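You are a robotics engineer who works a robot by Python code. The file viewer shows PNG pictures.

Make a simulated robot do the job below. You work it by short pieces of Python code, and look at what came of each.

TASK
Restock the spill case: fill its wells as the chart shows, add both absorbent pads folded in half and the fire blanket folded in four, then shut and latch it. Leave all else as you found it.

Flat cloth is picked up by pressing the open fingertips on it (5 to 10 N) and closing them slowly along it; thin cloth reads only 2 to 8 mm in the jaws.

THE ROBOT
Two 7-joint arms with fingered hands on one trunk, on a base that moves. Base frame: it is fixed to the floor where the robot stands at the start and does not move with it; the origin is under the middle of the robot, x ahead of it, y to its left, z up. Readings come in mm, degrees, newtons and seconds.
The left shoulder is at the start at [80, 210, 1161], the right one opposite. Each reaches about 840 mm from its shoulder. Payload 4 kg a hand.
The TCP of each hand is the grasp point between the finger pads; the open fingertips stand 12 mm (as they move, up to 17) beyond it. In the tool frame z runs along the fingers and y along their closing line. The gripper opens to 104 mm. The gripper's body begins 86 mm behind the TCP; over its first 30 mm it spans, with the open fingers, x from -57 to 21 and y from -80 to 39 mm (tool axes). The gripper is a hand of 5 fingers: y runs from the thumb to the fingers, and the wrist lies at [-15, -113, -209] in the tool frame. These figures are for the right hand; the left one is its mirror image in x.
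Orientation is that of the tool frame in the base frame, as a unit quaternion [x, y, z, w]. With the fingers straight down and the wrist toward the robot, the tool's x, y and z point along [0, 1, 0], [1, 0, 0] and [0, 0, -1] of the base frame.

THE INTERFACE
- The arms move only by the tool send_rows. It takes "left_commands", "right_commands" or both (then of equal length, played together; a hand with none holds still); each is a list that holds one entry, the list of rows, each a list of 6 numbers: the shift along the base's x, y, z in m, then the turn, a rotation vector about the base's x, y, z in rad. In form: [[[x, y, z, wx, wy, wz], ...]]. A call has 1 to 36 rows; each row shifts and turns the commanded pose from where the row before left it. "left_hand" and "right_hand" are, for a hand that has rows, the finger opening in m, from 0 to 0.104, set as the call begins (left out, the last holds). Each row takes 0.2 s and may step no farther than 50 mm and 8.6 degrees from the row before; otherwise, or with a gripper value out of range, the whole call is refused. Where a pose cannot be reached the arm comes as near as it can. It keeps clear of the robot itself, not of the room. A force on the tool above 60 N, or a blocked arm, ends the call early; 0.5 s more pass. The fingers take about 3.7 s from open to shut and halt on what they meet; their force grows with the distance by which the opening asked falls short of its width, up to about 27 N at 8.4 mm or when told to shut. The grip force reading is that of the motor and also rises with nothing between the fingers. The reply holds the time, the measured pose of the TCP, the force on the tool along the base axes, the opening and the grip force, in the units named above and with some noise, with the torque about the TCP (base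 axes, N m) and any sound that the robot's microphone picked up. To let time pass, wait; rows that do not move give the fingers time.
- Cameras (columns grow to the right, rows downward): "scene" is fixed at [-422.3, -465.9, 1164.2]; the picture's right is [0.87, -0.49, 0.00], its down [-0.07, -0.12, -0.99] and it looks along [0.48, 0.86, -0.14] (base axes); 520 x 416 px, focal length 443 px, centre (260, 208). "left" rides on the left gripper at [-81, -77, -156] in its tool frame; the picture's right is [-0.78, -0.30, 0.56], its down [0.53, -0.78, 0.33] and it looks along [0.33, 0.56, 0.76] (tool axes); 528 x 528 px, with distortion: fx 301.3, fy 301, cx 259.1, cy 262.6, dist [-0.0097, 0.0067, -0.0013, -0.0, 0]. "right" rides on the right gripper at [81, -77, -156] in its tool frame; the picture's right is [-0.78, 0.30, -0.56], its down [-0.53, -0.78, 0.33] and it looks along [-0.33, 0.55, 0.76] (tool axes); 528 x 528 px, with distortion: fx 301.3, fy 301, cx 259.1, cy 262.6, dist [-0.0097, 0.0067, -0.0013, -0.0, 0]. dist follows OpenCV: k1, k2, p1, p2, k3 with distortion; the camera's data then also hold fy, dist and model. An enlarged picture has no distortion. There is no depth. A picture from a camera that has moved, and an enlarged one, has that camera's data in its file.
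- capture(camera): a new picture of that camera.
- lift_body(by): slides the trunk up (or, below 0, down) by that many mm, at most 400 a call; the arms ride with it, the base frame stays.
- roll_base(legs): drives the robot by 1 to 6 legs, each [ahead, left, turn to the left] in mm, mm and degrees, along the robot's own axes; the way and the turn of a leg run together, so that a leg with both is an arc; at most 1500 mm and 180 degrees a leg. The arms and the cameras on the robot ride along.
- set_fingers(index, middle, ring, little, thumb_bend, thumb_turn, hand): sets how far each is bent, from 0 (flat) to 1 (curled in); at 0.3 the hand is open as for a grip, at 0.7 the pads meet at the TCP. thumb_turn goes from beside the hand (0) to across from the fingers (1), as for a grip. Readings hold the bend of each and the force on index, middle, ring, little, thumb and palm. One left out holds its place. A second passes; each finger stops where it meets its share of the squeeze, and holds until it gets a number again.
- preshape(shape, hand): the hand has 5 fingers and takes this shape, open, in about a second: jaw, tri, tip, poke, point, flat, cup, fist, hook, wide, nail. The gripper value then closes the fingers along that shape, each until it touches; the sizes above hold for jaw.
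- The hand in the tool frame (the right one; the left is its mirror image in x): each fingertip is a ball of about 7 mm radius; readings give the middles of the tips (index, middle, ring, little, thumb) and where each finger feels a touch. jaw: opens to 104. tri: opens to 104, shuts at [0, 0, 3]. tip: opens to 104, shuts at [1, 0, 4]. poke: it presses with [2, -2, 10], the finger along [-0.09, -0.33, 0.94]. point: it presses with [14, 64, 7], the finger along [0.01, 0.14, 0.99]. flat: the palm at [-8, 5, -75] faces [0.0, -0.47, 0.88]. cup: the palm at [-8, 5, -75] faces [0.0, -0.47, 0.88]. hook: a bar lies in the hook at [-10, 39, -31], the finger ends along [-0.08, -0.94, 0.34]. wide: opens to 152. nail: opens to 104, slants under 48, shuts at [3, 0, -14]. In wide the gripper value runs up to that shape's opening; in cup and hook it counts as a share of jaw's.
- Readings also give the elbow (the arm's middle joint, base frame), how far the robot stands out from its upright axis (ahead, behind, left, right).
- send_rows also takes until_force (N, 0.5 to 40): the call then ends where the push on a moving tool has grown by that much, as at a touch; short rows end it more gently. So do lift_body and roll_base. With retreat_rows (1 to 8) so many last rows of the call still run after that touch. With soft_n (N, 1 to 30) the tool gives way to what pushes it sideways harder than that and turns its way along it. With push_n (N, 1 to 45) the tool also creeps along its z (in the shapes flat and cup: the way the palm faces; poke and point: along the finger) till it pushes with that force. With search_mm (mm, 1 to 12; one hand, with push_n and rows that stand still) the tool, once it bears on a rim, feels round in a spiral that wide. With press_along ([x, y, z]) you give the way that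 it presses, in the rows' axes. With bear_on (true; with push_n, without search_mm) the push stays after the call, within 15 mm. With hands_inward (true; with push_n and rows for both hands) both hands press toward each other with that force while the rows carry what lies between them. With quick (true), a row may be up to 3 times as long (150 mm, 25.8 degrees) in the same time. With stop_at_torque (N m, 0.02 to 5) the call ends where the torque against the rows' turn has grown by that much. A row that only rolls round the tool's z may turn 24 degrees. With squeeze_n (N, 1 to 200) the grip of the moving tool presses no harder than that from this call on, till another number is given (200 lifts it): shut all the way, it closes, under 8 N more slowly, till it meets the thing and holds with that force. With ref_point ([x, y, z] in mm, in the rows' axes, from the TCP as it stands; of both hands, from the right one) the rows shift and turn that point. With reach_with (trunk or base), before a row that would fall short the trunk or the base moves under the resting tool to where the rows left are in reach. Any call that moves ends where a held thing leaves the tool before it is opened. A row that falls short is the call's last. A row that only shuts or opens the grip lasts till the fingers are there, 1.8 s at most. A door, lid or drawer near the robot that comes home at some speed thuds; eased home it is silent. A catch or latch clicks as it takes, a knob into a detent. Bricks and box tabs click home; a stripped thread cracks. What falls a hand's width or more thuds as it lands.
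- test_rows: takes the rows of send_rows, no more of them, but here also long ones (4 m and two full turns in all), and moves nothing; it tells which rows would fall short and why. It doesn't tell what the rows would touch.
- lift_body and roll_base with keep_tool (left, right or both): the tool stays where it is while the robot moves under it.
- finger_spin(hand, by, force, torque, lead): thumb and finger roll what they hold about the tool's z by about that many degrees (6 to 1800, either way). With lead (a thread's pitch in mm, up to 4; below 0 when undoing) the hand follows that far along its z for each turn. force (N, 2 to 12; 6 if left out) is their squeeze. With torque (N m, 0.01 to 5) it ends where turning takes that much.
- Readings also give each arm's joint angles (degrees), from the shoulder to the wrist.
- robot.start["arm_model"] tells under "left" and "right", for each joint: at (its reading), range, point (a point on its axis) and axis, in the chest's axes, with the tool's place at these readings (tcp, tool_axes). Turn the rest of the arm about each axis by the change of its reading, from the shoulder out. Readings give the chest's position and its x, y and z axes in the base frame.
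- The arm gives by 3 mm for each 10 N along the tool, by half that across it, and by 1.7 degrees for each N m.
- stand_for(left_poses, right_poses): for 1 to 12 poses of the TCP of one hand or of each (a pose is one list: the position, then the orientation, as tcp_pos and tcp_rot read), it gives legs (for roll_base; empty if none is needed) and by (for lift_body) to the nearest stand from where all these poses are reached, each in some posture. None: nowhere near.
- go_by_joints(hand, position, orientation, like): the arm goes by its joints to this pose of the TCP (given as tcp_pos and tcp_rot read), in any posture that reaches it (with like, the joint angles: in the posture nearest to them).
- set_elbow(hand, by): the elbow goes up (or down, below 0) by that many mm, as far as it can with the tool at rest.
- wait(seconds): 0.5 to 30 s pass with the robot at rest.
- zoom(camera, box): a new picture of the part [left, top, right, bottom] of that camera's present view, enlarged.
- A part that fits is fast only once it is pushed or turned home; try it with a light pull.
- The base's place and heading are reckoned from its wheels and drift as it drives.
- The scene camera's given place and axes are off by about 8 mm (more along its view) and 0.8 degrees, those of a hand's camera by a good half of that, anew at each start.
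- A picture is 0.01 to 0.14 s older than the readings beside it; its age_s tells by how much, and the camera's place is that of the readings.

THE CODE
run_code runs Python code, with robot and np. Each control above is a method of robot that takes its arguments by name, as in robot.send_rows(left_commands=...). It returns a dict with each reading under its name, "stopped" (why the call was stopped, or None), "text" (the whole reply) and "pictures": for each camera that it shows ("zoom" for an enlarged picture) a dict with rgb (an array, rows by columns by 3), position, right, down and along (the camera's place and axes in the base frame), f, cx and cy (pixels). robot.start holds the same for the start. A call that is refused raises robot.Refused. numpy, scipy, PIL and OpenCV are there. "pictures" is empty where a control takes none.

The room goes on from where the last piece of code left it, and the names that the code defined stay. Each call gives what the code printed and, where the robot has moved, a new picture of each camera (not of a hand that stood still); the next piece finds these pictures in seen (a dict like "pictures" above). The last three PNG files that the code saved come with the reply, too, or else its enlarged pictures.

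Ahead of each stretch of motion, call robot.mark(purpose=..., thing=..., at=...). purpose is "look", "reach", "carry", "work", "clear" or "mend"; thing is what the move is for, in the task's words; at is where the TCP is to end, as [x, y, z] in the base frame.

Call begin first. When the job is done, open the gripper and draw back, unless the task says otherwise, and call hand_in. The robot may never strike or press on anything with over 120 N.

Request:
begin()

```text
The code runs in /workdir/runs/start0.
t: 0.0
left_tcp_pos: [302.5, 348.1, 1059.6]
left_tcp_rot: [0.707, 0.707, -0.001, -0.001]
left_force: [0.0, 0.0, 0.0]
left_ft_torque: [0.0, 0.0, 0.0]
left_gripper_width: 103.7
left_gripper_force: 0.1
left_shape: jaw
left_bend: [0.3, 0.3, 0.3, 0.3, 0.3, 0.97]
left_finger forces: [0.1, 0.0, 0.0, 0.0, 0.1, 0.0]
left_fingertips: [[-6.0, 57.6, 2.8], [11.1, 58.9, 4.1], [28.0, 59.8, -0.3], [43.5, 56.6, -19.1], [0.2, -58.5, 1.9]]
left_joint angles: [-87.0, -66.5, 144.1, 130.4, 86.4, -112.3, 20.5]
left_elbow: [54.0, 478.0, 1027.0]
right_tcp_pos: [596.1, 7.4, 1077.3]
right_tcp_rot: [0.707, 0.707, 0.0, 0.001]
right_force: [0.0, 0.0, 0.0]
right_ft_torque: [0.0, 0.0, 0.0]
right_gripper_width: 103.7
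right_gripper_force: 0.2
right_shape: jaw
right_bend: [0.3, 0.3, 0.3, 0.3, 0.3, 0.97]
right_finger forces: [0.1, 0.0, 0.0, 0.0, 0.0, 0.1]
right_fingertips: [[6.2, 59.3, 2.8], [-11.0, 59.0, 3.2], [-28.0, 58.5, -0.6], [-43.2, 57.2, -18.9], [0.7, -59.1, 1.6]]
right_joint angles: [4.5, 88.3, -59.2, 71.1, 44.4, -97.8, 52.3]
right_elbow: [377.0, -251.0, 1142.0]
trunk travel left (down, up): [-536.0, 304.0]
robot x, y, heading: [-1.4, 2.3, -0.1]
stands out: [670.0, 270.0, 540.0, 320.0]
chest position: [2.7, 1.4, 1160.7]
chest axes: [[1.0, 0.0, -0.0023], [0.0, 1.0, -0.0012], [0.0023, 0.0012, 1.0]]
at 0 s; pictures: scene, right, left
```

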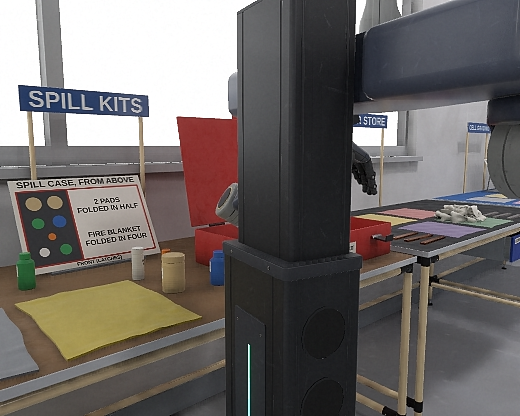

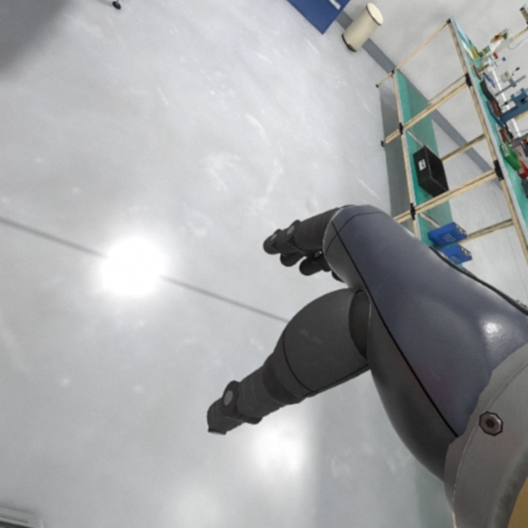

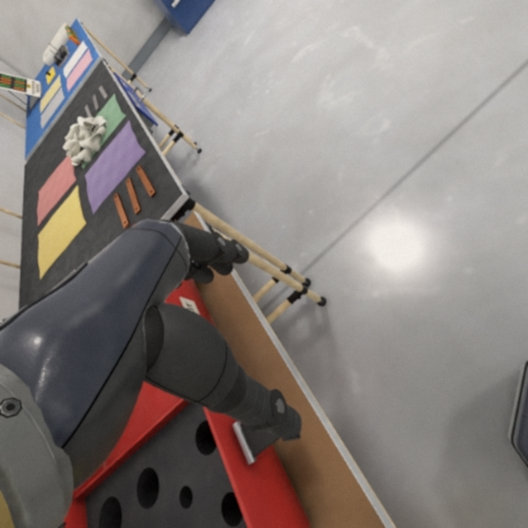

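```python
import json
for k,v in robot.start.items():
    if k not in ('pictures','text'):
        print(k, v)
for k,p in robot.start['pictures'].items():
    print(k, {a:b for a,b in p.items() if a!='rgb'})
from PIL import Image
r=robot.zoom(camera='scene', box=[0,165,170,285])
Image.fromarray(r['pictures']['zoom']['rgb']).save('z1.png')
print({a:b for a,b in r['pictures']['zoom'].items() if a!='rgb'})
r=robot.zoom(camera='scene', box=[0,230,240,400])
Image.fromarray(r['pictures']['zoom']['rgb']).save('z2.png')
r=robot.zoom(camera='scene', box=[160,100,420,310])
Image.fromarray(r['pictures']['zoom']['rgb']).save('z3.png')
```

```text
stopped None
t 0.0
left_tcp_pos [302.5, 348.1, 1059.6]
left_tcp_rot [0.707, 0.707, -0.001, -0.001]
left_force [0.0, 0.0, 0.0]
left_ft_torque [0.0, 0.0, 0.0]
left_gripper_width 103.7
left_gripper_force 0.1
left_shape jaw
left_bend [0.3, 0.3, 0.3, 0.3, 0.3, 0.97]
left_finger forces [0.1, 0.0, 0.0, 0.0, 0.1, 0.0]
left_fingertips [[-6.0, 57.6, 2.8], [11.1, 58.9, 4.1], [28.0, 59.8, -0.3], [43.5, 56.6, -19.1], [0.2, -58.5, 1.9]]
left_joint angles [-87.0, -66.5, 144.1, 130.4, 86.4, -112.3, 20.5]
left_elbow [54.0, 478.0, 1027.0]
right_tcp_pos [596.1, 7.4, 1077.3]
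right_tcp_rot [0.707, 0.707, 0.0, 0.001]
right_force [0.0, 0.0, 0.0]
right_ft_torque [0.0, 0.0, 0.0]
right_gripper_width 103.7
right_gripper_force 0.2
right_shape jaw
right_bend [0.3, 0.3, 0.3, 0.3, 0.3, 0.97]
right_finger forces [0.1, 0.0, 0.0, 0.0, 0.0, 0.1]
right_fingertips [[6.2, 59.3, 2.8], [-11.0, 59.0, 3.2], [-28.0, 58.5, -0.6], [-43.2, 57.2, -18.9], [0.7, -59.1, 1.6]]
right_joint angles [4.5, 88.3, -59.2, 71.1, 44.4, -97.8, 52.3]
right_elbow [377.0, -251.0, 1142.0]
trunk travel left (down, up) [-536.0, 304.0]
robot x, y, heading [-1.4, 2.3, -0.1]
stands out [670.0, 270.0, 540.0, 320.0]
chest position [2.7, 1.4, 1160.7]
chest axes [[1.0, 0.0, -0.0023], [0.0, 1.0, -0.0012], [0.0023, 0.0012, 1.0]]
arm_model {'left': {'at': [-86.96, -66.54, 144.08, 130.45, 86.42, -112.27, 20.54], 'range': [[-107.0, 107.0], [-66.0, 124.0], [-147.0, 147.0], [2.0, 147.0], [-164.0, 164.0], [-115.0, 115.0], [-172.0, 172.0]], 'point': [[77.2, 208.5, 70.5], [77.3, 208.6, 0.5], [73.0, 291.1, -35.2], [51.7, 476.5, -133.5], [89.4, 426.7, -58.0], [183.8, 360.0, 110.2], [226.0, 360.2, 54.4]], 'axis': [[-0.0023, -0.0012, 1.0], [-0.9986, -0.053, -0.0023], [0.0477, -0.9165, 0.3971], [0.8224, -0.1896, -0.5365], [-0.4624, 0.3266, -0.8243], [-0.2795, -0.936, -0.214], [-0.6034, -0.0022, 0.7974]], 'slides': [False, False, False, False, False, False, False], 'tcp': [297.7, 345.6, -98.9], 'tool_axes': [[-0.0002, 1.0, 0.0025], [1.0, 0.0002, 0.002], [0.002, 0.0025, -1.0]]}, 'right': {'at': [4.54, 88.28, -59.25, 71.1, 44.37, -97.77, 52.29], 'range': [[-107.0, 107.0], [-66.0, 124.0], [-147.0, 147.0], [2.0, 147.0], [-164.0, 164.0], [-115.0, 115.0], [-172.0, 172.0]], 'point': [[77.2, -211.5, 70.0], [77.3, -211.4, 0.0], [167.0, -218.5, -2.5], [374.6, -252.2, -18.6], [394.8, -170.0, 30.9], [476.5, -10.3, 128.0],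 [518.9, -10.2, 72.3]], 'axis': [[0.0023, 0.0012, -1.0], [-0.0792, -0.9969, -0.0014], [0.9965, -0.0792, -0.0278], [-0.0168, -0.5128, 0.8583], [0.4006, 0.7831, 0.4757], [0.6286, -0.6126, 0.4791], [0.6063, 0.0002, -0.7952]], 'slides': [False, False, False, False, False, False, False], 'tcp': [591.2, 4.8, -80.6], 'tool_axes': [[0.0008, 1.0, 0.0009], [1.0, -0.0008, 0.0056], [0.0056, 0.0009, -1.0]]}}
scene {'position': array([-422.3, -465.9, 1164.2]), 'right': array([ 0.873 , -0.4877,  0.    ]), 'down': array([-0.069 , -0.1234, -0.99  ]), 'along': array([ 0.4828,  0.8642, -0.1414]), 'f': 442.6, 'cx': 260.0, 'cy': 208.0, 'age_s': 0.105}
right {'position': array([ 518.5,   88.2, 1232.4]), 'right': array([ 0.2963, -0.7752,  0.5578]), 'down': array([-0.777 , -0.5352, -0.3312]), 'along': array([ 0.5554, -0.3353, -0.761 ]), 'f': 301.3, 'cx': 259.1, 'cy': 262.6, 'fy': 301.0, 'dist': array([-0.0097,  0.0067, -0.0013, -0.    ,  0.    ]), 'model': 'radial', 'age_s': 0.124}
left {'position': array([ 225.4,  267.5, 1216.7]), 'right': array([-0.2974, -0.7763, -0.5557]), 'down': array([-0.7787,  0.5341, -0.3292]), 'along': array([ 0.5523,  0.3348, -0.7634]), 'f': 301.3, 'cx': 259.1, 'cy': 262.6, 'fy': 301.0, 'dist': array([-0.0097,  0.0067, -0.0013, -0.    ,  0.    ]), 'model': 'radial', 'age_s': 0.106}
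{'position': array([-422.3, -465.9, 1164.2]), 'right': array([ 0.873 , -0.4877,  0.    ]), 'down': array([-0.069 , -0.1234, -0.99  ]), 'along': array([ 0.4828,  0.8642, -0.1414]), 'f': 1353.9, 'cx': 795.3, 'cy': 156.0, 'age_s': 0.105}
at 0 s; pictures: z1.png, z2.png, z3.png
```

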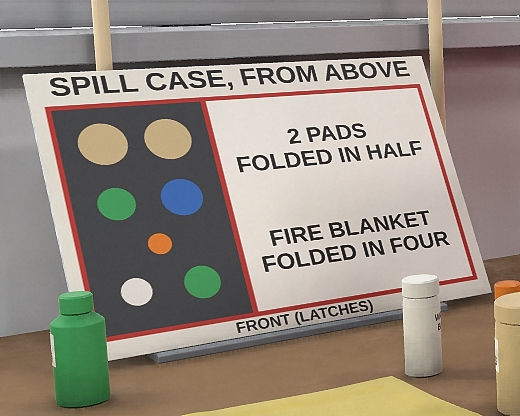

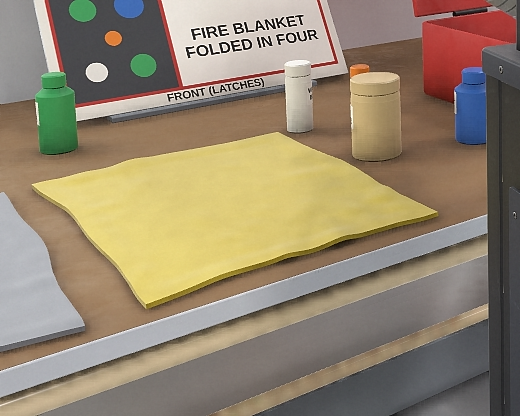

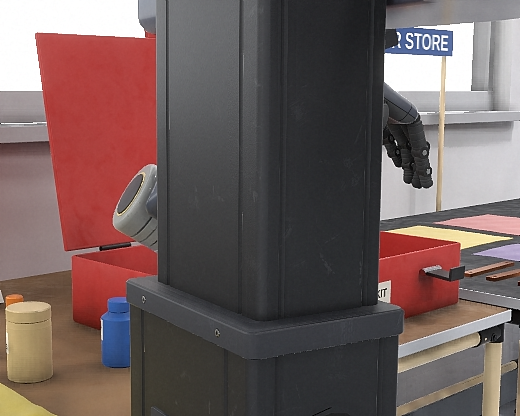

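```python
import numpy as np, cv2
from scipy.spatial.transform import Rotation as Rot
from PIL import Image, ImageDraw
np.set_printoptions(precision=1, suppress=True)
def ray(p,u,v):
    if 'dist' in p and p.get('dist') is not None:
        K=np.array([[p['f'],0,p['cx']],[0,p.get('fy',p['f']),p['cy']],[0,0,1]])
        x,y=cv2.undistortPoints(np.array([[[u,v]]],float),K,np.array(p['dist']))[0,0]
    else:
        x=(u-p['cx'])/p['f']; y=(v-p['cy'])/p.get('fy',p['f'])
    d=np.array(p['right'])*x+np.array(p['down'])*y+np.array(p['along'])
    return np.array(p['position'],float), d/np.linalg.norm(d)
def onz(p,u,v,z):
    o,d=ray(p,u,v); return o+d*(z-o[2])/d[2]
def proj(p,X):
    X=np.array(X,float)-p['position']
    x,y,z=X@p['right'],X@p['down'],X@p['along']
    x/=z;y/=z
    if 'dist' in p and p.get('dist') is not None:
        k1,k2,p1,p2,k3=p['dist']; r2=x*x+y*y; s=1+k1*r2+k2*r2*r2+k3*r2**3
        x,y=x*s+2*p1*x*y+p2*(r2+2*x*x), y*s+p1*(r2+2*y*y)+2*p2*x*y
    return np.array([p['f']*x+p['cx'],p.get('fy',p['f'])*y+p['cy']])
def tri(*obs):
    A=np.zeros((3,3));b=np.zeros(3);rs=[]
    for p,u,v in obs:
        o,d=ray(p,u,v);M=np.eye(3)-np.outer(d,d);A+=M;b+=M@o;rs.append((o,M))
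    X=np.linalg.solve(A,b)
    return X,[round(float(np.linalg.norm(M@(X-o))),1) for o,M in rs]
PICS={}
def zoom(cam,box,name):
    p=robot.zoom(camera=cam,box=[int(b) for b in box])['pictures']['zoom']
    PICS[name]=p; Image.fromarray(p['rgb']).save(name+'.png'); return p
S0=robot.start['pictures']['scene'];L0=robot.start['pictures']['left'];R0=robot.start['pictures']['right']
a=zoom('left',[50,270,310,528],'l0a')
b=zoom('left',[0,0,260,260],'l0b')
c=zoom('scene',[330,190,450,290],'s0c')
# table corner
print(tri((S0,416,256),(L0,192,209)))
print(tri((S0,385,237),(L0,192,209)))
```

```text
(array([785.6, 576.7, 783. ]), [4.0, 4.0])
(array([594. , 499.7, 898.8]), [34.4, 34.4])
at 0 s; pictures: l0a.png, l0b.png, s0c.png
```

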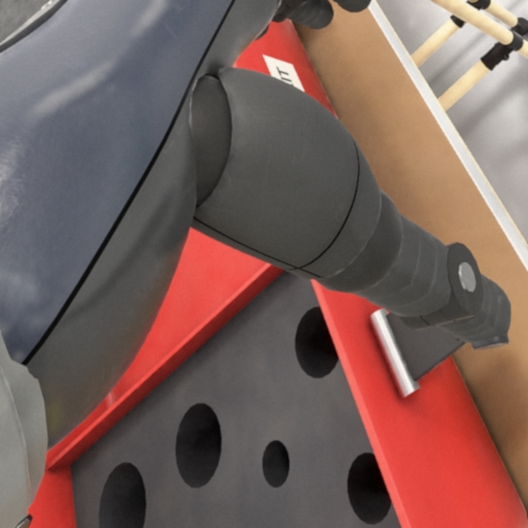

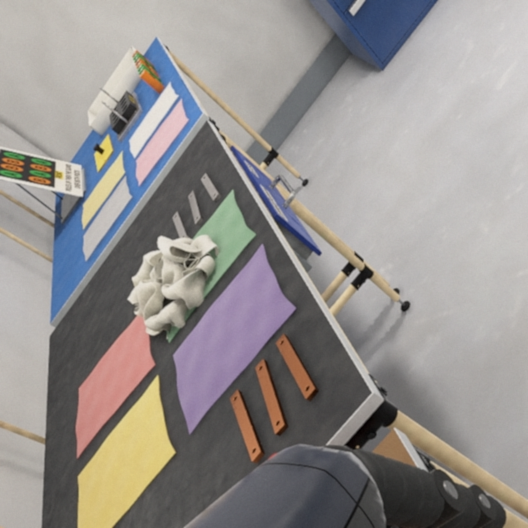

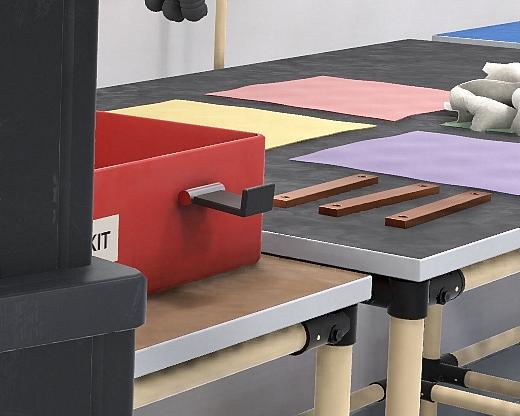

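```python
a,b,c=PICS['l0a'],PICS['l0b'],PICS['s0c']
print('brown corner',tri((c,371,277),(b,394,428)))
print('black corner',tri((c,420,260),(b,384,401)))
print('strip end',tri((c,394,219),(b,310,395)))
for z in [780,790,800]:
    print(z)
    print(' edge L',onz(L0,388,527,z),onz(L0,240,285,z), onz(b,394,428,z))
    print(' edge S',onz(S0,0,391,z),onz(S0,224,319,z),onz(c,371,277,z))
    print(' pad',[onz(S0,u,v,z) for u,v in [(15,304),(129,280),(202,317),(68,359)]])
    print(' bottles',[onz(S0,u,v,z) for u,v in [(27,289),(138,280),(174,292),(218,285)]])
    print(' case',[onz(S0,u,v,z) for u,v in [(196,262),(390,252)]])
print(robot.start['text'][:3000])
```

```text
brown corner (array([781.1, 573.5, 781. ]), [0.9, 0.9])
black corner (array([831. , 571.5, 788.1]), [3.7, 3.7])
strip end (array([946.4, 692.7, 789.4]), [1.3, 1.3])
780
 edge L [136.2 427.3 780. ] [523.1 513.4 780. ] [783.5 573.9 780. ]
 edge S [-463.2  301.3  780. ] [-33.4 394.7 780. ] [782.7 575.9 780. ]
 pad [array([-438.9,  728.8,  780. ]), array([-151.5,  789.8,  780. ]), array([-71.8, 429.5, 780. ]), array([-357.7,  362.9,  780. ])]
 bottles [array([-409.7,  842.3,  780. ]), array([-128.9,  777.2,  780. ]), array([-72.2, 625.6, 780. ]), array([ 52.9, 623.1, 780. ])]
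 case [array([ 87.9, 881.8, 780. ]), array([751. , 669.4, 780. ])]
790
 edge L [138.2 423.6 790. ] [516.3 507.8 790. ] [770.7 566.9 790. ]
 edge S [-462.1  281.3  790. ] [-43.5 372.3 790. ] [751.3 548.7 790. ]
 pad [array([-438.5,  697.7,  790. ]), array([-158.5,  757.1,  790. ]), array([-80.9, 406.2, 790. ]), array([-359.4,  341.4,  790. ])]
 bottles [array([-410. ,  808.2,  790. ]), array([-136.6,  744.8,  790. ]), array([-81.3, 597.2, 790. ]), array([ 40.6, 594.8, 790. ])]
 case [array([ 74.6, 846.7, 790. ]), array([720.4, 639.9, 790. ])]
800
 edge L [140.2 420.  800. ] [509.5 502.1 800. ] [757.9 559.9 800. ]
 edge S [-461.   261.3  800. ] [-53.6 349.9 800. ] [719.9 521.6 800. ]
 pad [array([-438.1,  666.6,  800. ]), array([-165.6,  724.4,  800. ]), array([-90.1, 382.9, 800. ]), array([-361.1,  319.8,  800. ])]
 bottles [array([-410.3,  774.2,  800. ]), array([-144.2,  712.5,  800. ]), array([-90.4, 568.8, 800. ]), array([ 28.2, 566.4, 800. ])]
 case [array([ 61.3, 811.6, 800. ]), array([689.9, 610.3, 800. ])]
t: 0.0
left_tcp_pos: [302.5, 348.1, 1059.6]
left_tcp_rot: [0.707, 0.707, -0.001, -0.001]
left_force: [0.0, 0.0, 0.0]
left_ft_torque: [0.0, 0.0, 0.0]
left_gripper_width: 103.7
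left_gripper_force: 0.1
left_shape: jaw
left_bend: [0.3, 0.3, 0.3, 0.3, 0.3, 0.97]
left_finger forces: [0.1, 0.0, 0.0, 0.0, 0.1, 0.0]
left_fingertips: [[-6.0, 57.6, 2.8], [11.1, 58.9, 4.1], [28.0, 59.8, -0.3], [43.5, 56.6, -19.1], [0.2, -58.5, 1.9]]
left_joint angles: [-87.0, -66.5, 144.1, 130.4, 86.4, -112.3, 20.5]
left_elbow: [54.0, 478.0, 1027.0]
right_tcp_pos: [596.1, 7.4, 1077.3]
right_tcp_rot: [0.707, 0.707, 0.0, 0.001]
right_force: [0.0, 0.0, 0.0]
right_ft_torque: [0.0, 0.0, 0.0]
right_gripper_width: 103.7
right_gripper_force: 0.2
right_shape: jaw
right_bend: [0.3, 0.3, 0.3, 0.3, 0.3, 0.97]
right_finger forces: [0.1, 0.0, 0.0, 0.0, 0.0, 0.1]
right_fingertips: [[6.2, 59.3, 2.8], [-11.0, 59.0, 3.2], [-28.0, 58.5, -0.6], [-43.2, 57.2, -18.9], [0.7, -59.1, 1.6]]
right_joint angles: [4.5, 88.3, -59.2, 71.1, 44.4, -97.8, 52.3]
right_elbow: [377.0, -251.0, 1142.0]
trunk travel left (down, up): [-536.0, 304.0]
robot x, y, heading: [-1.4, 2.3, -0.1]
stands out: [670.0, 270.0, 540.0, 320.0]
chest position: [2.7, 1.4, 1160.7]
chest axes: [[1.0, 0.0, -0.0023], [0.0, 1.0, -0.0012], [0.0023, 0.0012, 1.0]]
at 0 s; pictures: none, as the robot has not moved
```

```python
zoom('left',[368,340,528,500],'l0base')
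zoom('right',[300,0,528,228],'r0a')
zoom('scene',[0,300,420,416],'s0low')
for z in [100,200,300]:
    print(z,[onz(L0,u,v,z) for u,v in [(527,362),(511,438),(527,480)]])
print(onz(R0,383,143,0),onz(R0,379,85,0),onz(R0,350,45,0),onz(R0,117,5,0), onz(R0,10,515,0))
print(onz(L0,323,302,0), onz(L0,199,151,0))
```

```text
100 [array([247.9, 120.2, 100. ]), array([104.4, 264.6, 100. ]), array([ 17.9, 290.1, 100. ])]
200 [array([245.9, 133.4, 200. ]), array([115.2, 264.8, 200. ]), array([ 36.5, 288.1, 200. ])]
300 [array([243.9, 146.6, 300. ]), array([126.1, 265.1, 300. ]), array([ 55. , 286.1, 300. ])]
[ 3559.8 -1274.2     0. ] [ 4585.  -1091.1     0. ] [4733.  -548.9    0. ] [2314.9  900.5    0. ] [235.6 -29.6   0. ]
[734.8 583.4   0. ] [2290.5  936.6    0. ]
at 0 s; pictures: l0base.png, r0a.png, s0low.png
```

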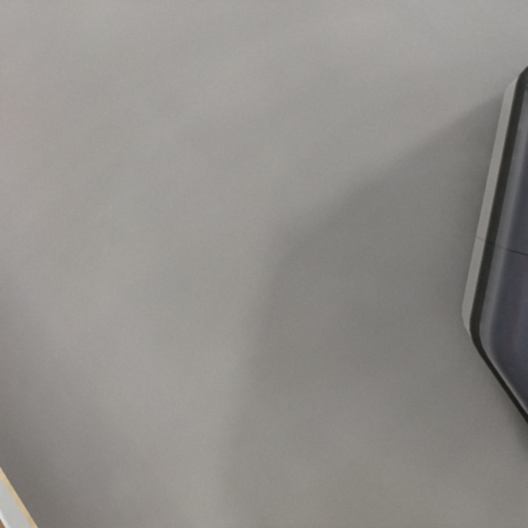

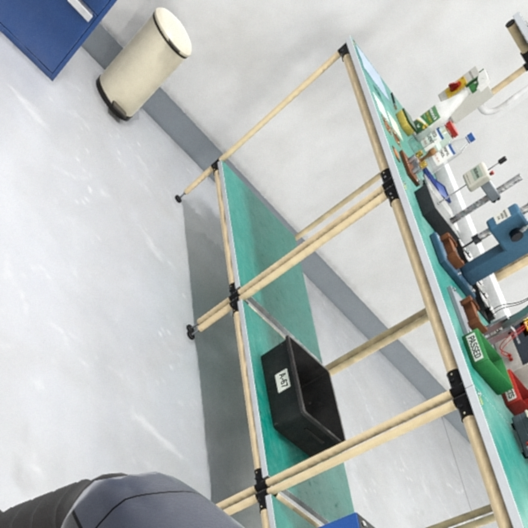

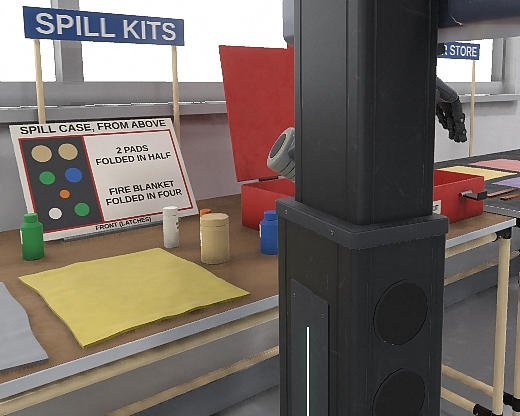

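```python
TH=np.radians(12.4)
U=np.array([np.cos(TH),np.sin(TH),0]);V=np.array([-np.sin(TH),np.cos(TH),0]);Z=np.array([0,0,1.])
D0=393.
def T(X):
    X=np.array(X,float); return np.array([X@U,X@V-D0,X[2]])
def B(u,v,z): return U*u+V*(v+D0)+Z*z
ST={}
def upd(r):
    for k,v in r.items():
        if k not in('pictures','text'): ST[k]=v
    return r
upd(robot.start)
def cap(cam,name):
    p=robot.capture(camera=cam)['pictures'][cam]; PICS[name]=p; Image.fromarray(p['rgb']).save(name+'.png'); return p
robot.mark(purpose='reach',thing='bottles for the wells',at=[245,543,1077])
r=upd(robot.roll_base(legs=[[0,0,65]]))
print(r['text'])
```

```text
t: 3.4
left_tcp_pos: [-176.5, 425.8, 1060.2]
left_tcp_rot: [0.228, 0.974, -0.002, 0.0]
left_force: [0.0, -0.1, -0.5]
left_ft_torque: [0.05, -0.02, -0.01]
left_gripper_width: 103.7
left_gripper_force: 0.0
left_shape: jaw
left_bend: [0.3, 0.3, 0.3, 0.3, 0.3, 0.97]
left_finger forces: [0.0, 0.0, 0.0, 0.1, 0.1, 0.1]
left_fingertips: [[-6.0, 57.6, 2.8], [11.1, 58.9, 4.1], [28.0, 59.8, -0.3], [43.5, 56.6, -19.1], [0.2, -58.5, 1.9]]
left_joint angles: [-87.1, -66.7, 144.1, 130.4, 86.5, -112.3, 20.7]
left_elbow: [-404.0, 262.0, 1027.0]
right_tcp_pos: [259.2, 537.2, 1076.9]
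right_tcp_rot: [0.229, 0.973, 0.0, 0.001]
right_force: [-0.9, -0.7, 1.0]
right_ft_torque: [0.04, -0.09, -0.1]
right_gripper_width: 103.7
right_gripper_force: 0.0
right_shape: jaw
right_bend: [0.3, 0.3, 0.3, 0.3, 0.3, 0.97]
right_finger forces: [0.1, 0.0, 0.1, 0.1, 0.0, 0.1]
right_fingertips: [[6.2, 59.3, 2.8], [-11.0, 59.0, 3.2], [-28.0, 58.5, -0.6], [-43.2, 57.2, -18.9], [0.7, -59.1, 1.6]]
right_joint angles: [4.5, 88.3, -59.3, 71.0, 44.4, -97.8, 52.2]
right_elbow: [393.0, 226.0, 1142.0]
trunk travel left (down, up): [-536.0, 304.0]
robot x, y, heading: [-1.1, 1.1, 63.7]
stands out: [670.0, 270.0, 540.0, 320.0]
chest position: [0.4, 3.0, 1160.7]
chest axes: [[0.4448, 0.8956, -0.0024], [-0.8956, 0.4448, -0.0009], [0.0002, 0.0025, 1.0]]
at 3 s; pictures: scene, right, left
```

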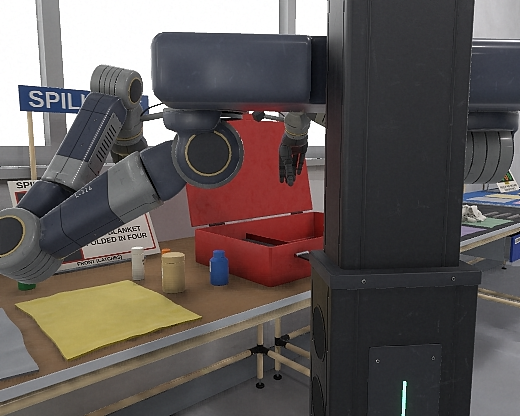

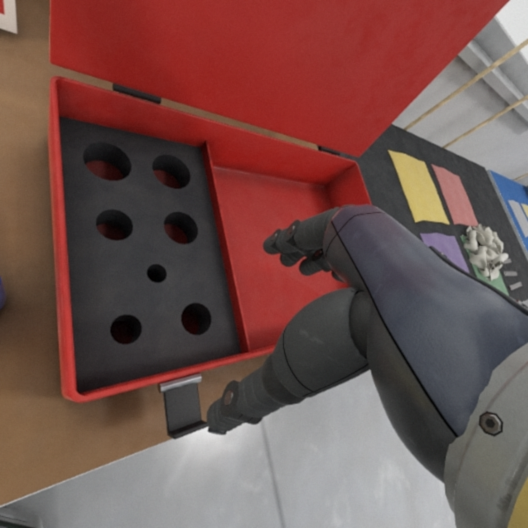

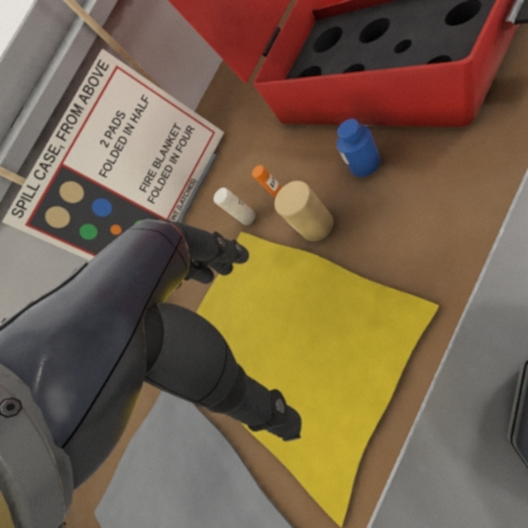

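```python
for k in seen: PICS[k+'1']=seen[k]
zoom('right',[40,100,260,320],'r1a')
zoom('right',[40,250,260,470],'r1b')
zoom('left',[200,90,400,290],'l1a')
```

```text
at 3 s; pictures: r1a.png, r1b.png, l1a.png
```

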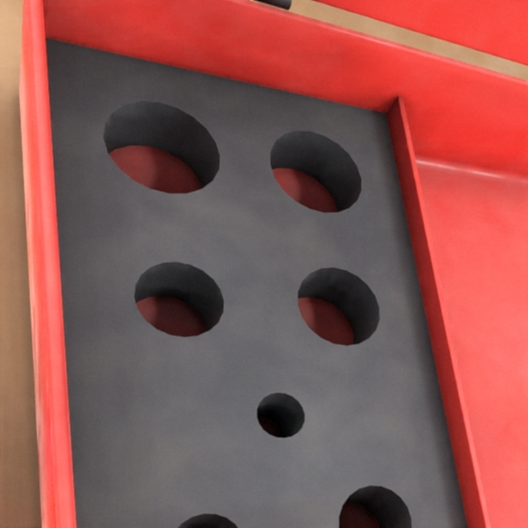

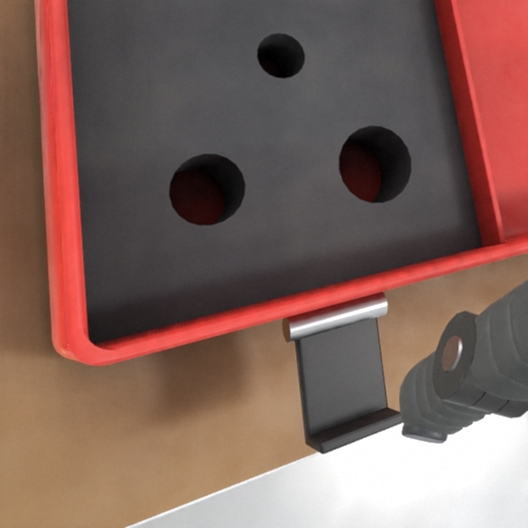

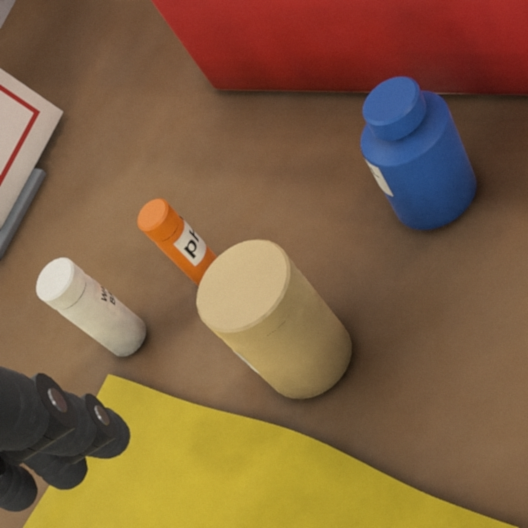

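```python
zoom('scene',[180,190,340,318],'s1a')
zoom('right',[190,90,390,290],'r1c')
zoom('left',[240,0,528,288],'l1b')
```

```text
at 3 s; pictures: s1a.png, r1c.png, l1b.png
```

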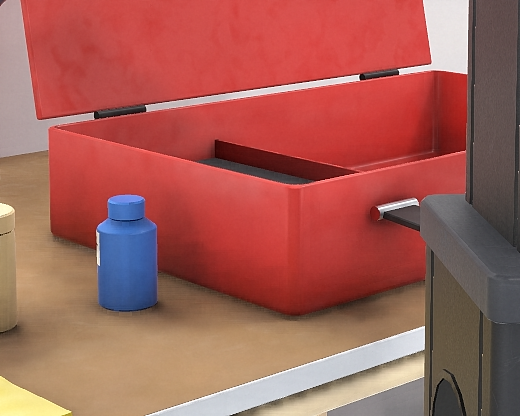

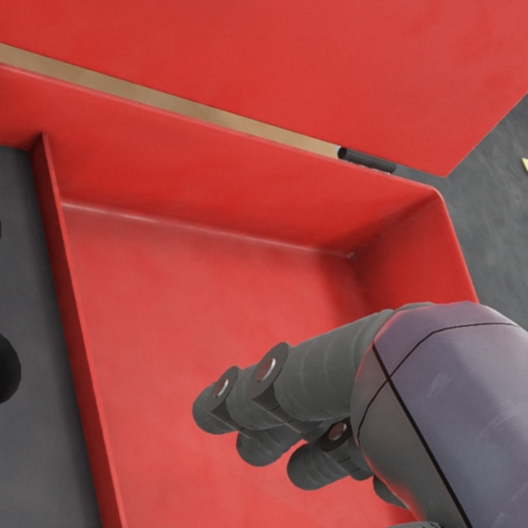

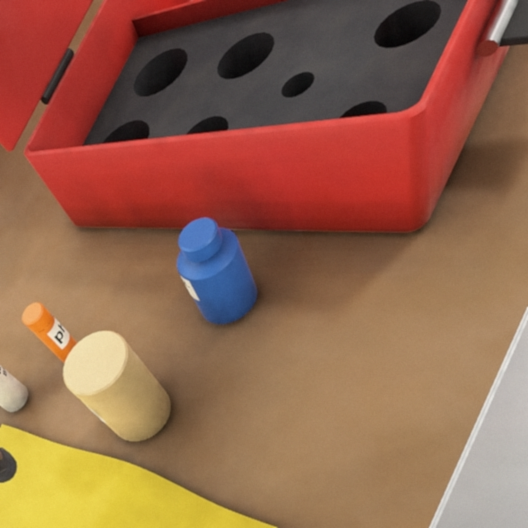

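```python
robot.mark(purpose='reach',thing='bottles for the wells',at=[-135,580,1077])
r=upd(robot.roll_base(legs=[[0,0,39.2]]))
def show(r=None,sides=('left','right')):
    if r is not None: upd(r); print('stopped:',r.get('stopped'))
    print('t',ST['t'],'base',ST['robot x, y, heading'],'T',T(list(ST['robot x, y, heading'][:2])+[0])[:2],'chest z',ST['chest position'][2])
    for s in sides:
        print(s,'T',T(ST[s+'_tcp_pos']),'rot',ST[s+'_tcp_rot'],'F',ST[s+'_force'],'w',ST[s+'_gripper_width'],'gf',ST[s+'_gripper_force'],'ff',ST[s+'_finger forces'])
        print('    q',ST[s+'_joint angles'],'elbow',T(ST[s+'_elbow']))
show(r)
```

```text
stopped: None
t 5.7 base [-1.4, 0.6, 100.7] T [  -1.2 -392.1] chest z 1160.7
left T [-338.   -79.8 1060.2] rot [-0.093, 0.996, -0.002, 0.0] F [0.3, -0.4, -0.7] w 103.7 gf 0.0 ff [0.0, 0.0, 0.1, 0.1, 0.0, 0.0]
    q [-87.1, -66.7, 144.1, 130.4, 86.5, -112.3, 20.7] elbow [-476.3 -324.1 1027. ]
right T [  11.3  203.4 1076.8] rot [-0.092, 0.996, 0.0, 0.001] F [-0.8, -1.0, 0.4] w 103.7 gf 0.0 ff [0.0, 0.1, 0.0, 0.0, 0.0, 0.1]
    q [4.5, 88.3, -59.3, 71.0, 44.4, -97.8, 52.2] elbow [ 262.4  -23.7 1142. ]
at 6 s; pictures: scene, right, left
```

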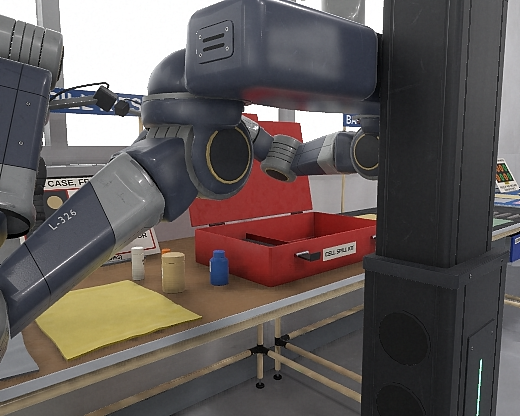

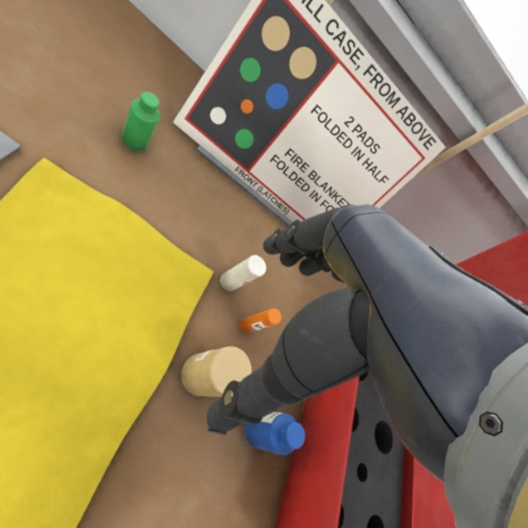

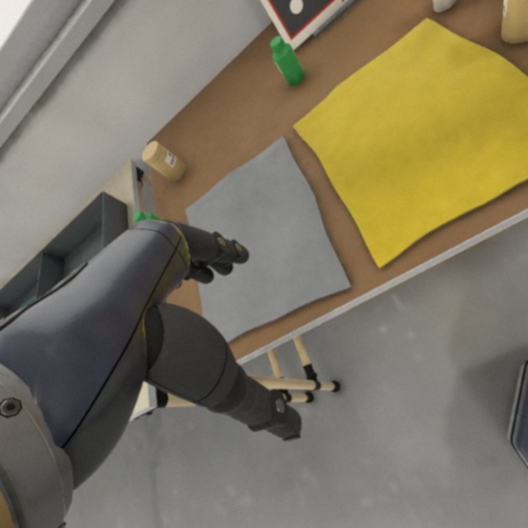

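```python
for k in seen: PICS[k+'2']=seen[k]
zoom('left',[110,110,370,370],'l2a')
zoom('left',[0,120,200,320],'l2b')
zoom('left',[260,0,528,290],'l2c')
```

```text
at 6 s; pictures: l2a.png, l2b.png, l2c.png
```

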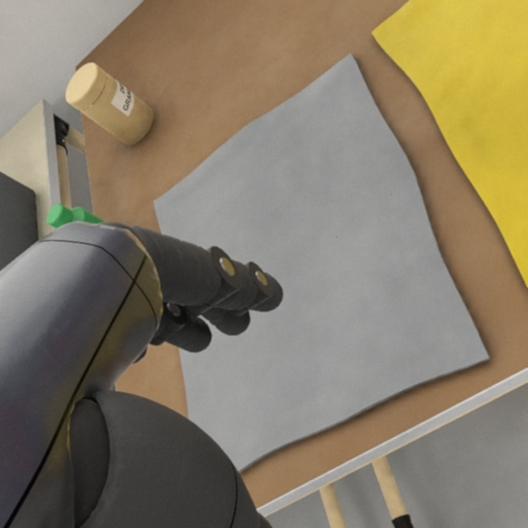

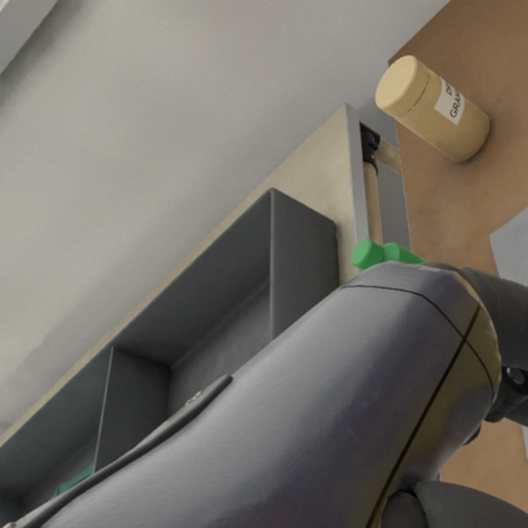

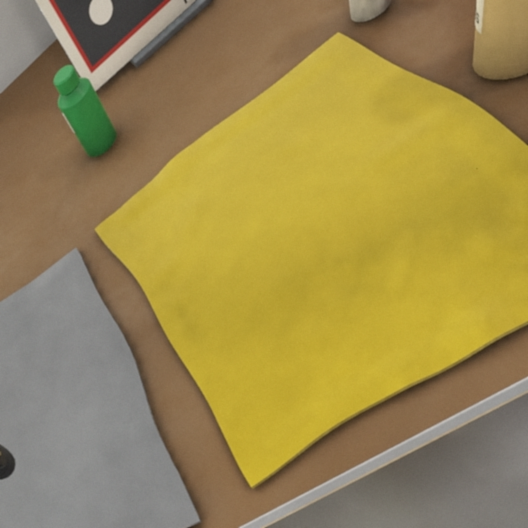

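```python
zoom('right',[160,240,380,460],'r2a')
zoom('scene',[0,290,130,394],'s2a')
zoom('scene',[280,200,400,296],'s2b')
```

```text
at 6 s; pictures: r2a.png, s2a.png, s2b.png
```

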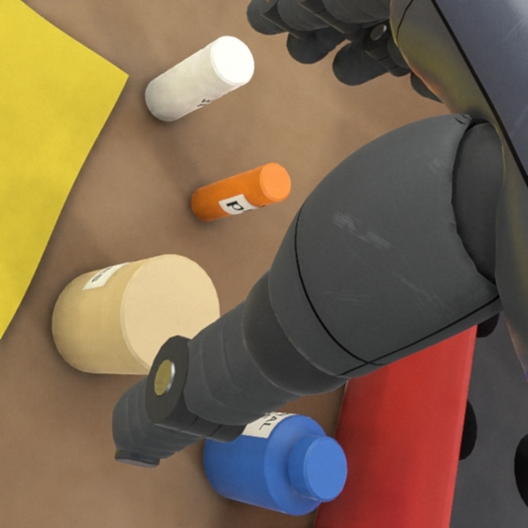

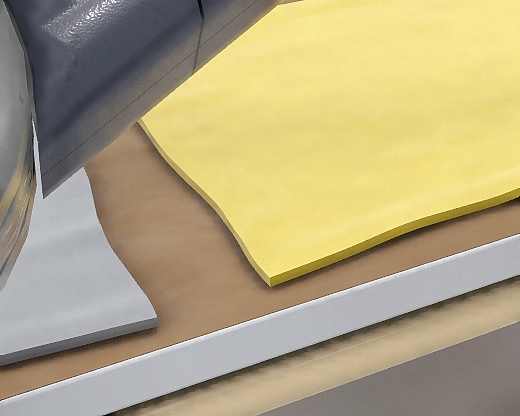

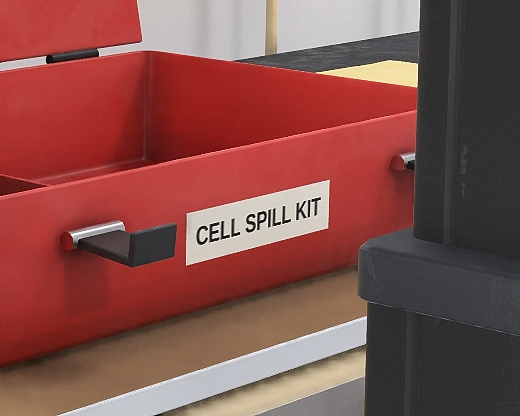

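```python
P=PICS
def Tz(p,u,v,z): return T(onz(P[p],u,v,z))
def Tt(*obs):
    X,e=tri(*[(P[p],u,v) for p,u,v in obs]); return T(X),e
P['scene0']=S0;P['left0']=L0;P['right0']=R0
print('grey',[Tz('l2a',u,v,785) for u,v in [(352,54),(489,358),(240,470),(154,201)]])
print('yellow',[Tz('l2c',u,v,785) for u,v in [(339,32),(95,230),(253,487)]],Tz('left1',439,306,785),Tz('left1',240,232,785),Tz('left1',343,526,785))
print('yel corner',Tt(('l2c',339,32),('r2a',129,75),('l1a',109,374)))
print('yel corner',Tt(('l2c',95,230),('right2',44,158)))
print('yel corner',Tt(('l2c',253,485),('s2a',272,277)))
print('grey corner',Tt(('l2a',489,358),('s2a',157,317)))
print('table rear-left',Tz('l2b',388,62,781),Tz('l2b',413,250,781),'front',Tz('l2a',257,509,781),Tz('l2a',527,369,781),Tz('left2',527,208,781))
print('table front r1',Tz('right1',0,505,781),Tz('r1b',315,455,781))
print('white top',Tt(('r2a',232,61),('l1a',56,281)))
print('orange top',Tt(('r2a',275,183),('l1a',153,214)))
print('blue top',Tt(('r2a',324,468),('l1a',391,101)))
print('tan top',Tt(('r2a',171,312),('l1a',244,286)))
print('green top',Tt(('right2',149,100),('l2c',66,77)))
print('tan2',Tz('l2b',398,83,870),'green2',Tz('l2b',363,253,885))
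```

```text
grey [array([-274.,  394.,  785.]), array([-317.3,   23.8,  785. ]), array([-556.2,   57.2,  785. ]), array([-568.3,  432.1,  785. ])]
yellow [array([ 43.4, 380. , 785. ]), array([-246.,  398.,  785.]), array([-267.9,   24.9,  785. ])] [ 11.2  15.3 785. ] [ 27.8 395.  785. ] [-278.8   22.2  785. ]
yel corner (array([ 37.3, 369.3, 801.2]), [6.2, 14.3, 13.0])
yel corner (array([-243.6,  401.3,  779.7]), [3.2, 3.2])
yel corner (array([-270.5,   29. ,  782.7]), [3.7, 3.7])
grey corner (array([-320.3,   26.3,  782.1]), [2.8, 2.8])
table rear-left [-653.1  852.9  781. ] [-671.4  506.6  781. ] front [-553.3   19.3  781. ] [-299.     3.3  781. ] [-89.6  -7.6 781. ]
table front r1 [217.5 -29.  781. ] [391.2 -38.4 781. ]
white top (array([ 58.1, 341.7, 917. ]), [11.6, 11.6])
orange top (array([110.4, 291.8, 913.2]), [10.0, 10.0])
blue top (array([185. , 170.4, 910.8]), [8.2, 8.2])
tan top (array([ 76.3, 206.9, 910.3]), [9.4, 9.4])
green top (array([-172.5,  536.5,  865.9]), [1.1, 1.1])
tan2 [-565.5  598.6  870. ] green2 [-629.5  395.2  885. ]
at 6 s; pictures: none, as the robot has not moved
```

```python
zoom('scene',[0,340,60,388],'s2c')
zoom('scene',[130,295,210,359],'s2d')
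zoom('left',[280,240,400,360],'l2d')
```

```text
at 6 s; pictures: s2c.png, s2d.png, l2d.png
```

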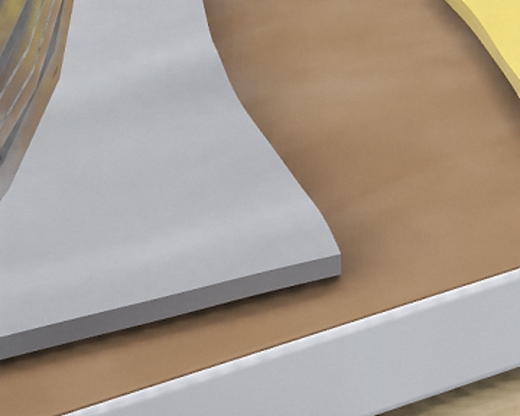

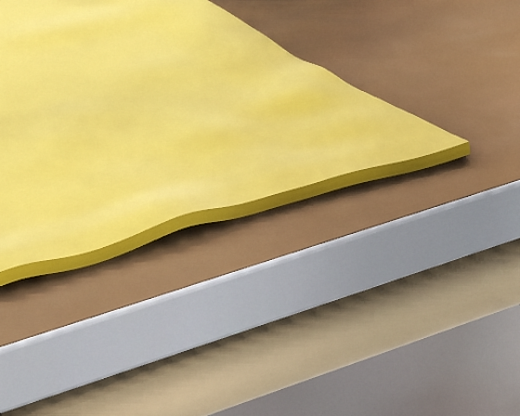

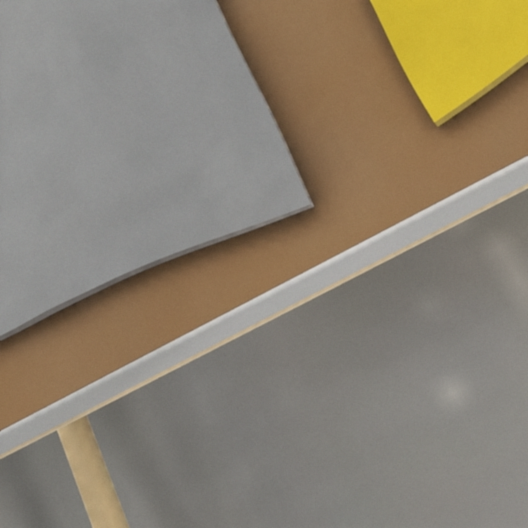

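```python
zoom('scene',[320,90,400,154],'s2e')
zoom('scene',[440,140,520,280],'s2f')
zoom('left',[100,330,360,528],'l2e')
print([Tz('left2',335,386,0)],[ (z,Tz('left2',150,410,z),Tz('l2b',346,102,z)) for z in (700,781,850)])
for nm,pts in dict(pink=[(78,388),(140,320),(155,366),(77,458)],yel=[(158,375),(175,453),(78,480)],purple=[(262,245),(296,314),(190,432),(174,355)]).items():
    print(nm,[Tz('l0b',u,v,790) for u,v in pts])
```

```text
[array([-674.6,   39. ,    0. ])] [(700, array([-883.5,   59.8,  700. ]), array([-827.4, 1051.3,  700. ])), (781, array([-785.7,   25.6,  781. ]), array([-738.4,  861.8,  781. ])), (850, array([-702.4,   -3.5,  850. ]), array([-662.6,  700.5,  850. ]))]
pink [array([1971.4,  675.6,  790. ]), array([1895.2,  406.7,  790. ]), array([1633.2,  383.7,  790. ]), array([1672.7,  684.1,  790. ])]
yel [array([1588.5,  379.6,  790. ]), array([1298.4,  372.4,  790. ]), array([1586.7,  681.2,  790. ])]
purple [array([1570.1,   34.2,  790. ]), array([1271.2,   39.1,  790. ]), array([1304.1,  325.9,  790. ]), array([1585.5,  323.3,  790. ])]
at 6 s; pictures: s2e.png, s2f.png, l2e.png
```

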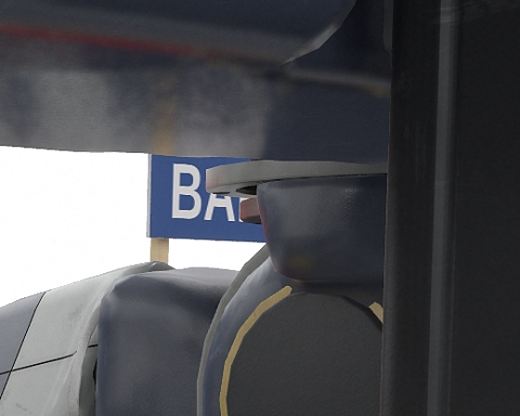

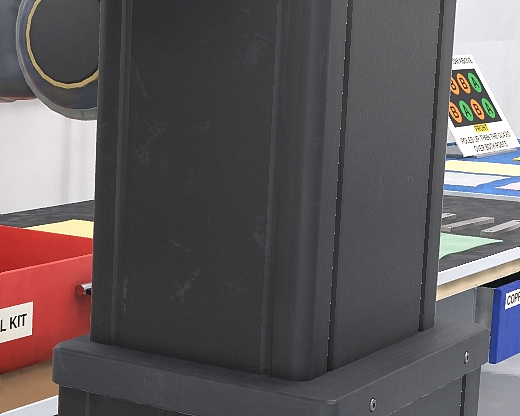

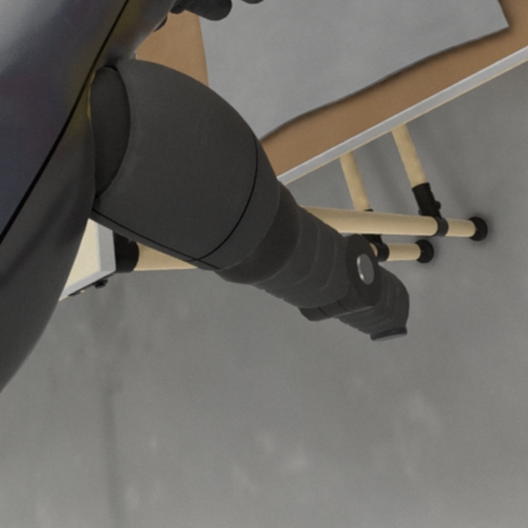

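```python
print('rear edge right2',Tz('right2',130,0,781),Tz('right2',203,68,781))
print('rear edge left1',Tz('left1',222,60,781),Tz('left1',195,108,781))
print('rear edge left2',Tz('left2',160,130,781),Tz('left2',270,25,781))
print('rear edge s1a',Tz('s1a',0,157,781),Tz('s1a',47,151,781))
print('tan2 base',Tz('l2b',465,135,781))
print('chart',Tz('right2',174,122,781),Tz('l1a',63,113,781))
print('green1 base',Tz('right2',135,138,781),Tz('l2c',98,142,781))
def rect(p,z,u0,u1,v0,v1,s=1.0):
    p=P[p] if isinstance(p,str) else p
    uu,vv=np.meshgrid(np.arange(u0,u1,1/s),np.arange(v1,v0,-1/s))
    X=U*uu[...,None]+V*(vv[...,None]+D0)+Z*z-p['position']
    x,y,w=X@p['right'],X@p['down'],X@p['along']
    w=np.where(w<1,np.nan,w);x=x/w;y=y/w
    if p.get('dist') is not None:
        k1,k2,p1,p2,k3=p['dist']; r2=x*x+y*y; sc=1+k1*r2+k2*r2*r2
        x,y=x*sc+2*p1*x*y+p2*(r2+2*x*x), y*sc+p1*(r2+2*y*y)+2*p2*x*y
    mx=np.nan_to_num(p['f']*x+p['cx'],nan=-9).astype(np.float32);my=np.nan_to_num(p.get('fy',p['f'])*y+p['cy'],nan=-9).astype(np.float32)
    return cv2.remap(p['rgb'],mx,my,cv2.INTER_LINEAR)
ims=[rect(n,781,-1300,1300,-200,1000,0.4) for n in ('left2','right2','left1','right1')]
Image.fromarray(np.vstack(ims[:2])).save('m1.png');Image.fromarray(np.vstack(ims[2:])).save('m2.png')
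```

```text
rear edge right2 [-346.1  838.7  781. ] [-159.8  826.7  781. ]
rear edge left1 [526.6 791.6 781. ] [356.6 806.3 781. ]
rear edge left2 [-585.7  850.7  781. ] [-134.   803.7  781. ]
rear edge s1a [431.9 805.4 781. ] [497.3 797.2 781. ]
tan2 base [-567.8  598.   781. ]
chart [-137.3  623.4  781. ] [268.5 611.  781. ]
green1 base [-169.9  530.2  781. ] [-179.5  531.8  781. ]
at 6 s; pictures: m1.png, m2.png
```

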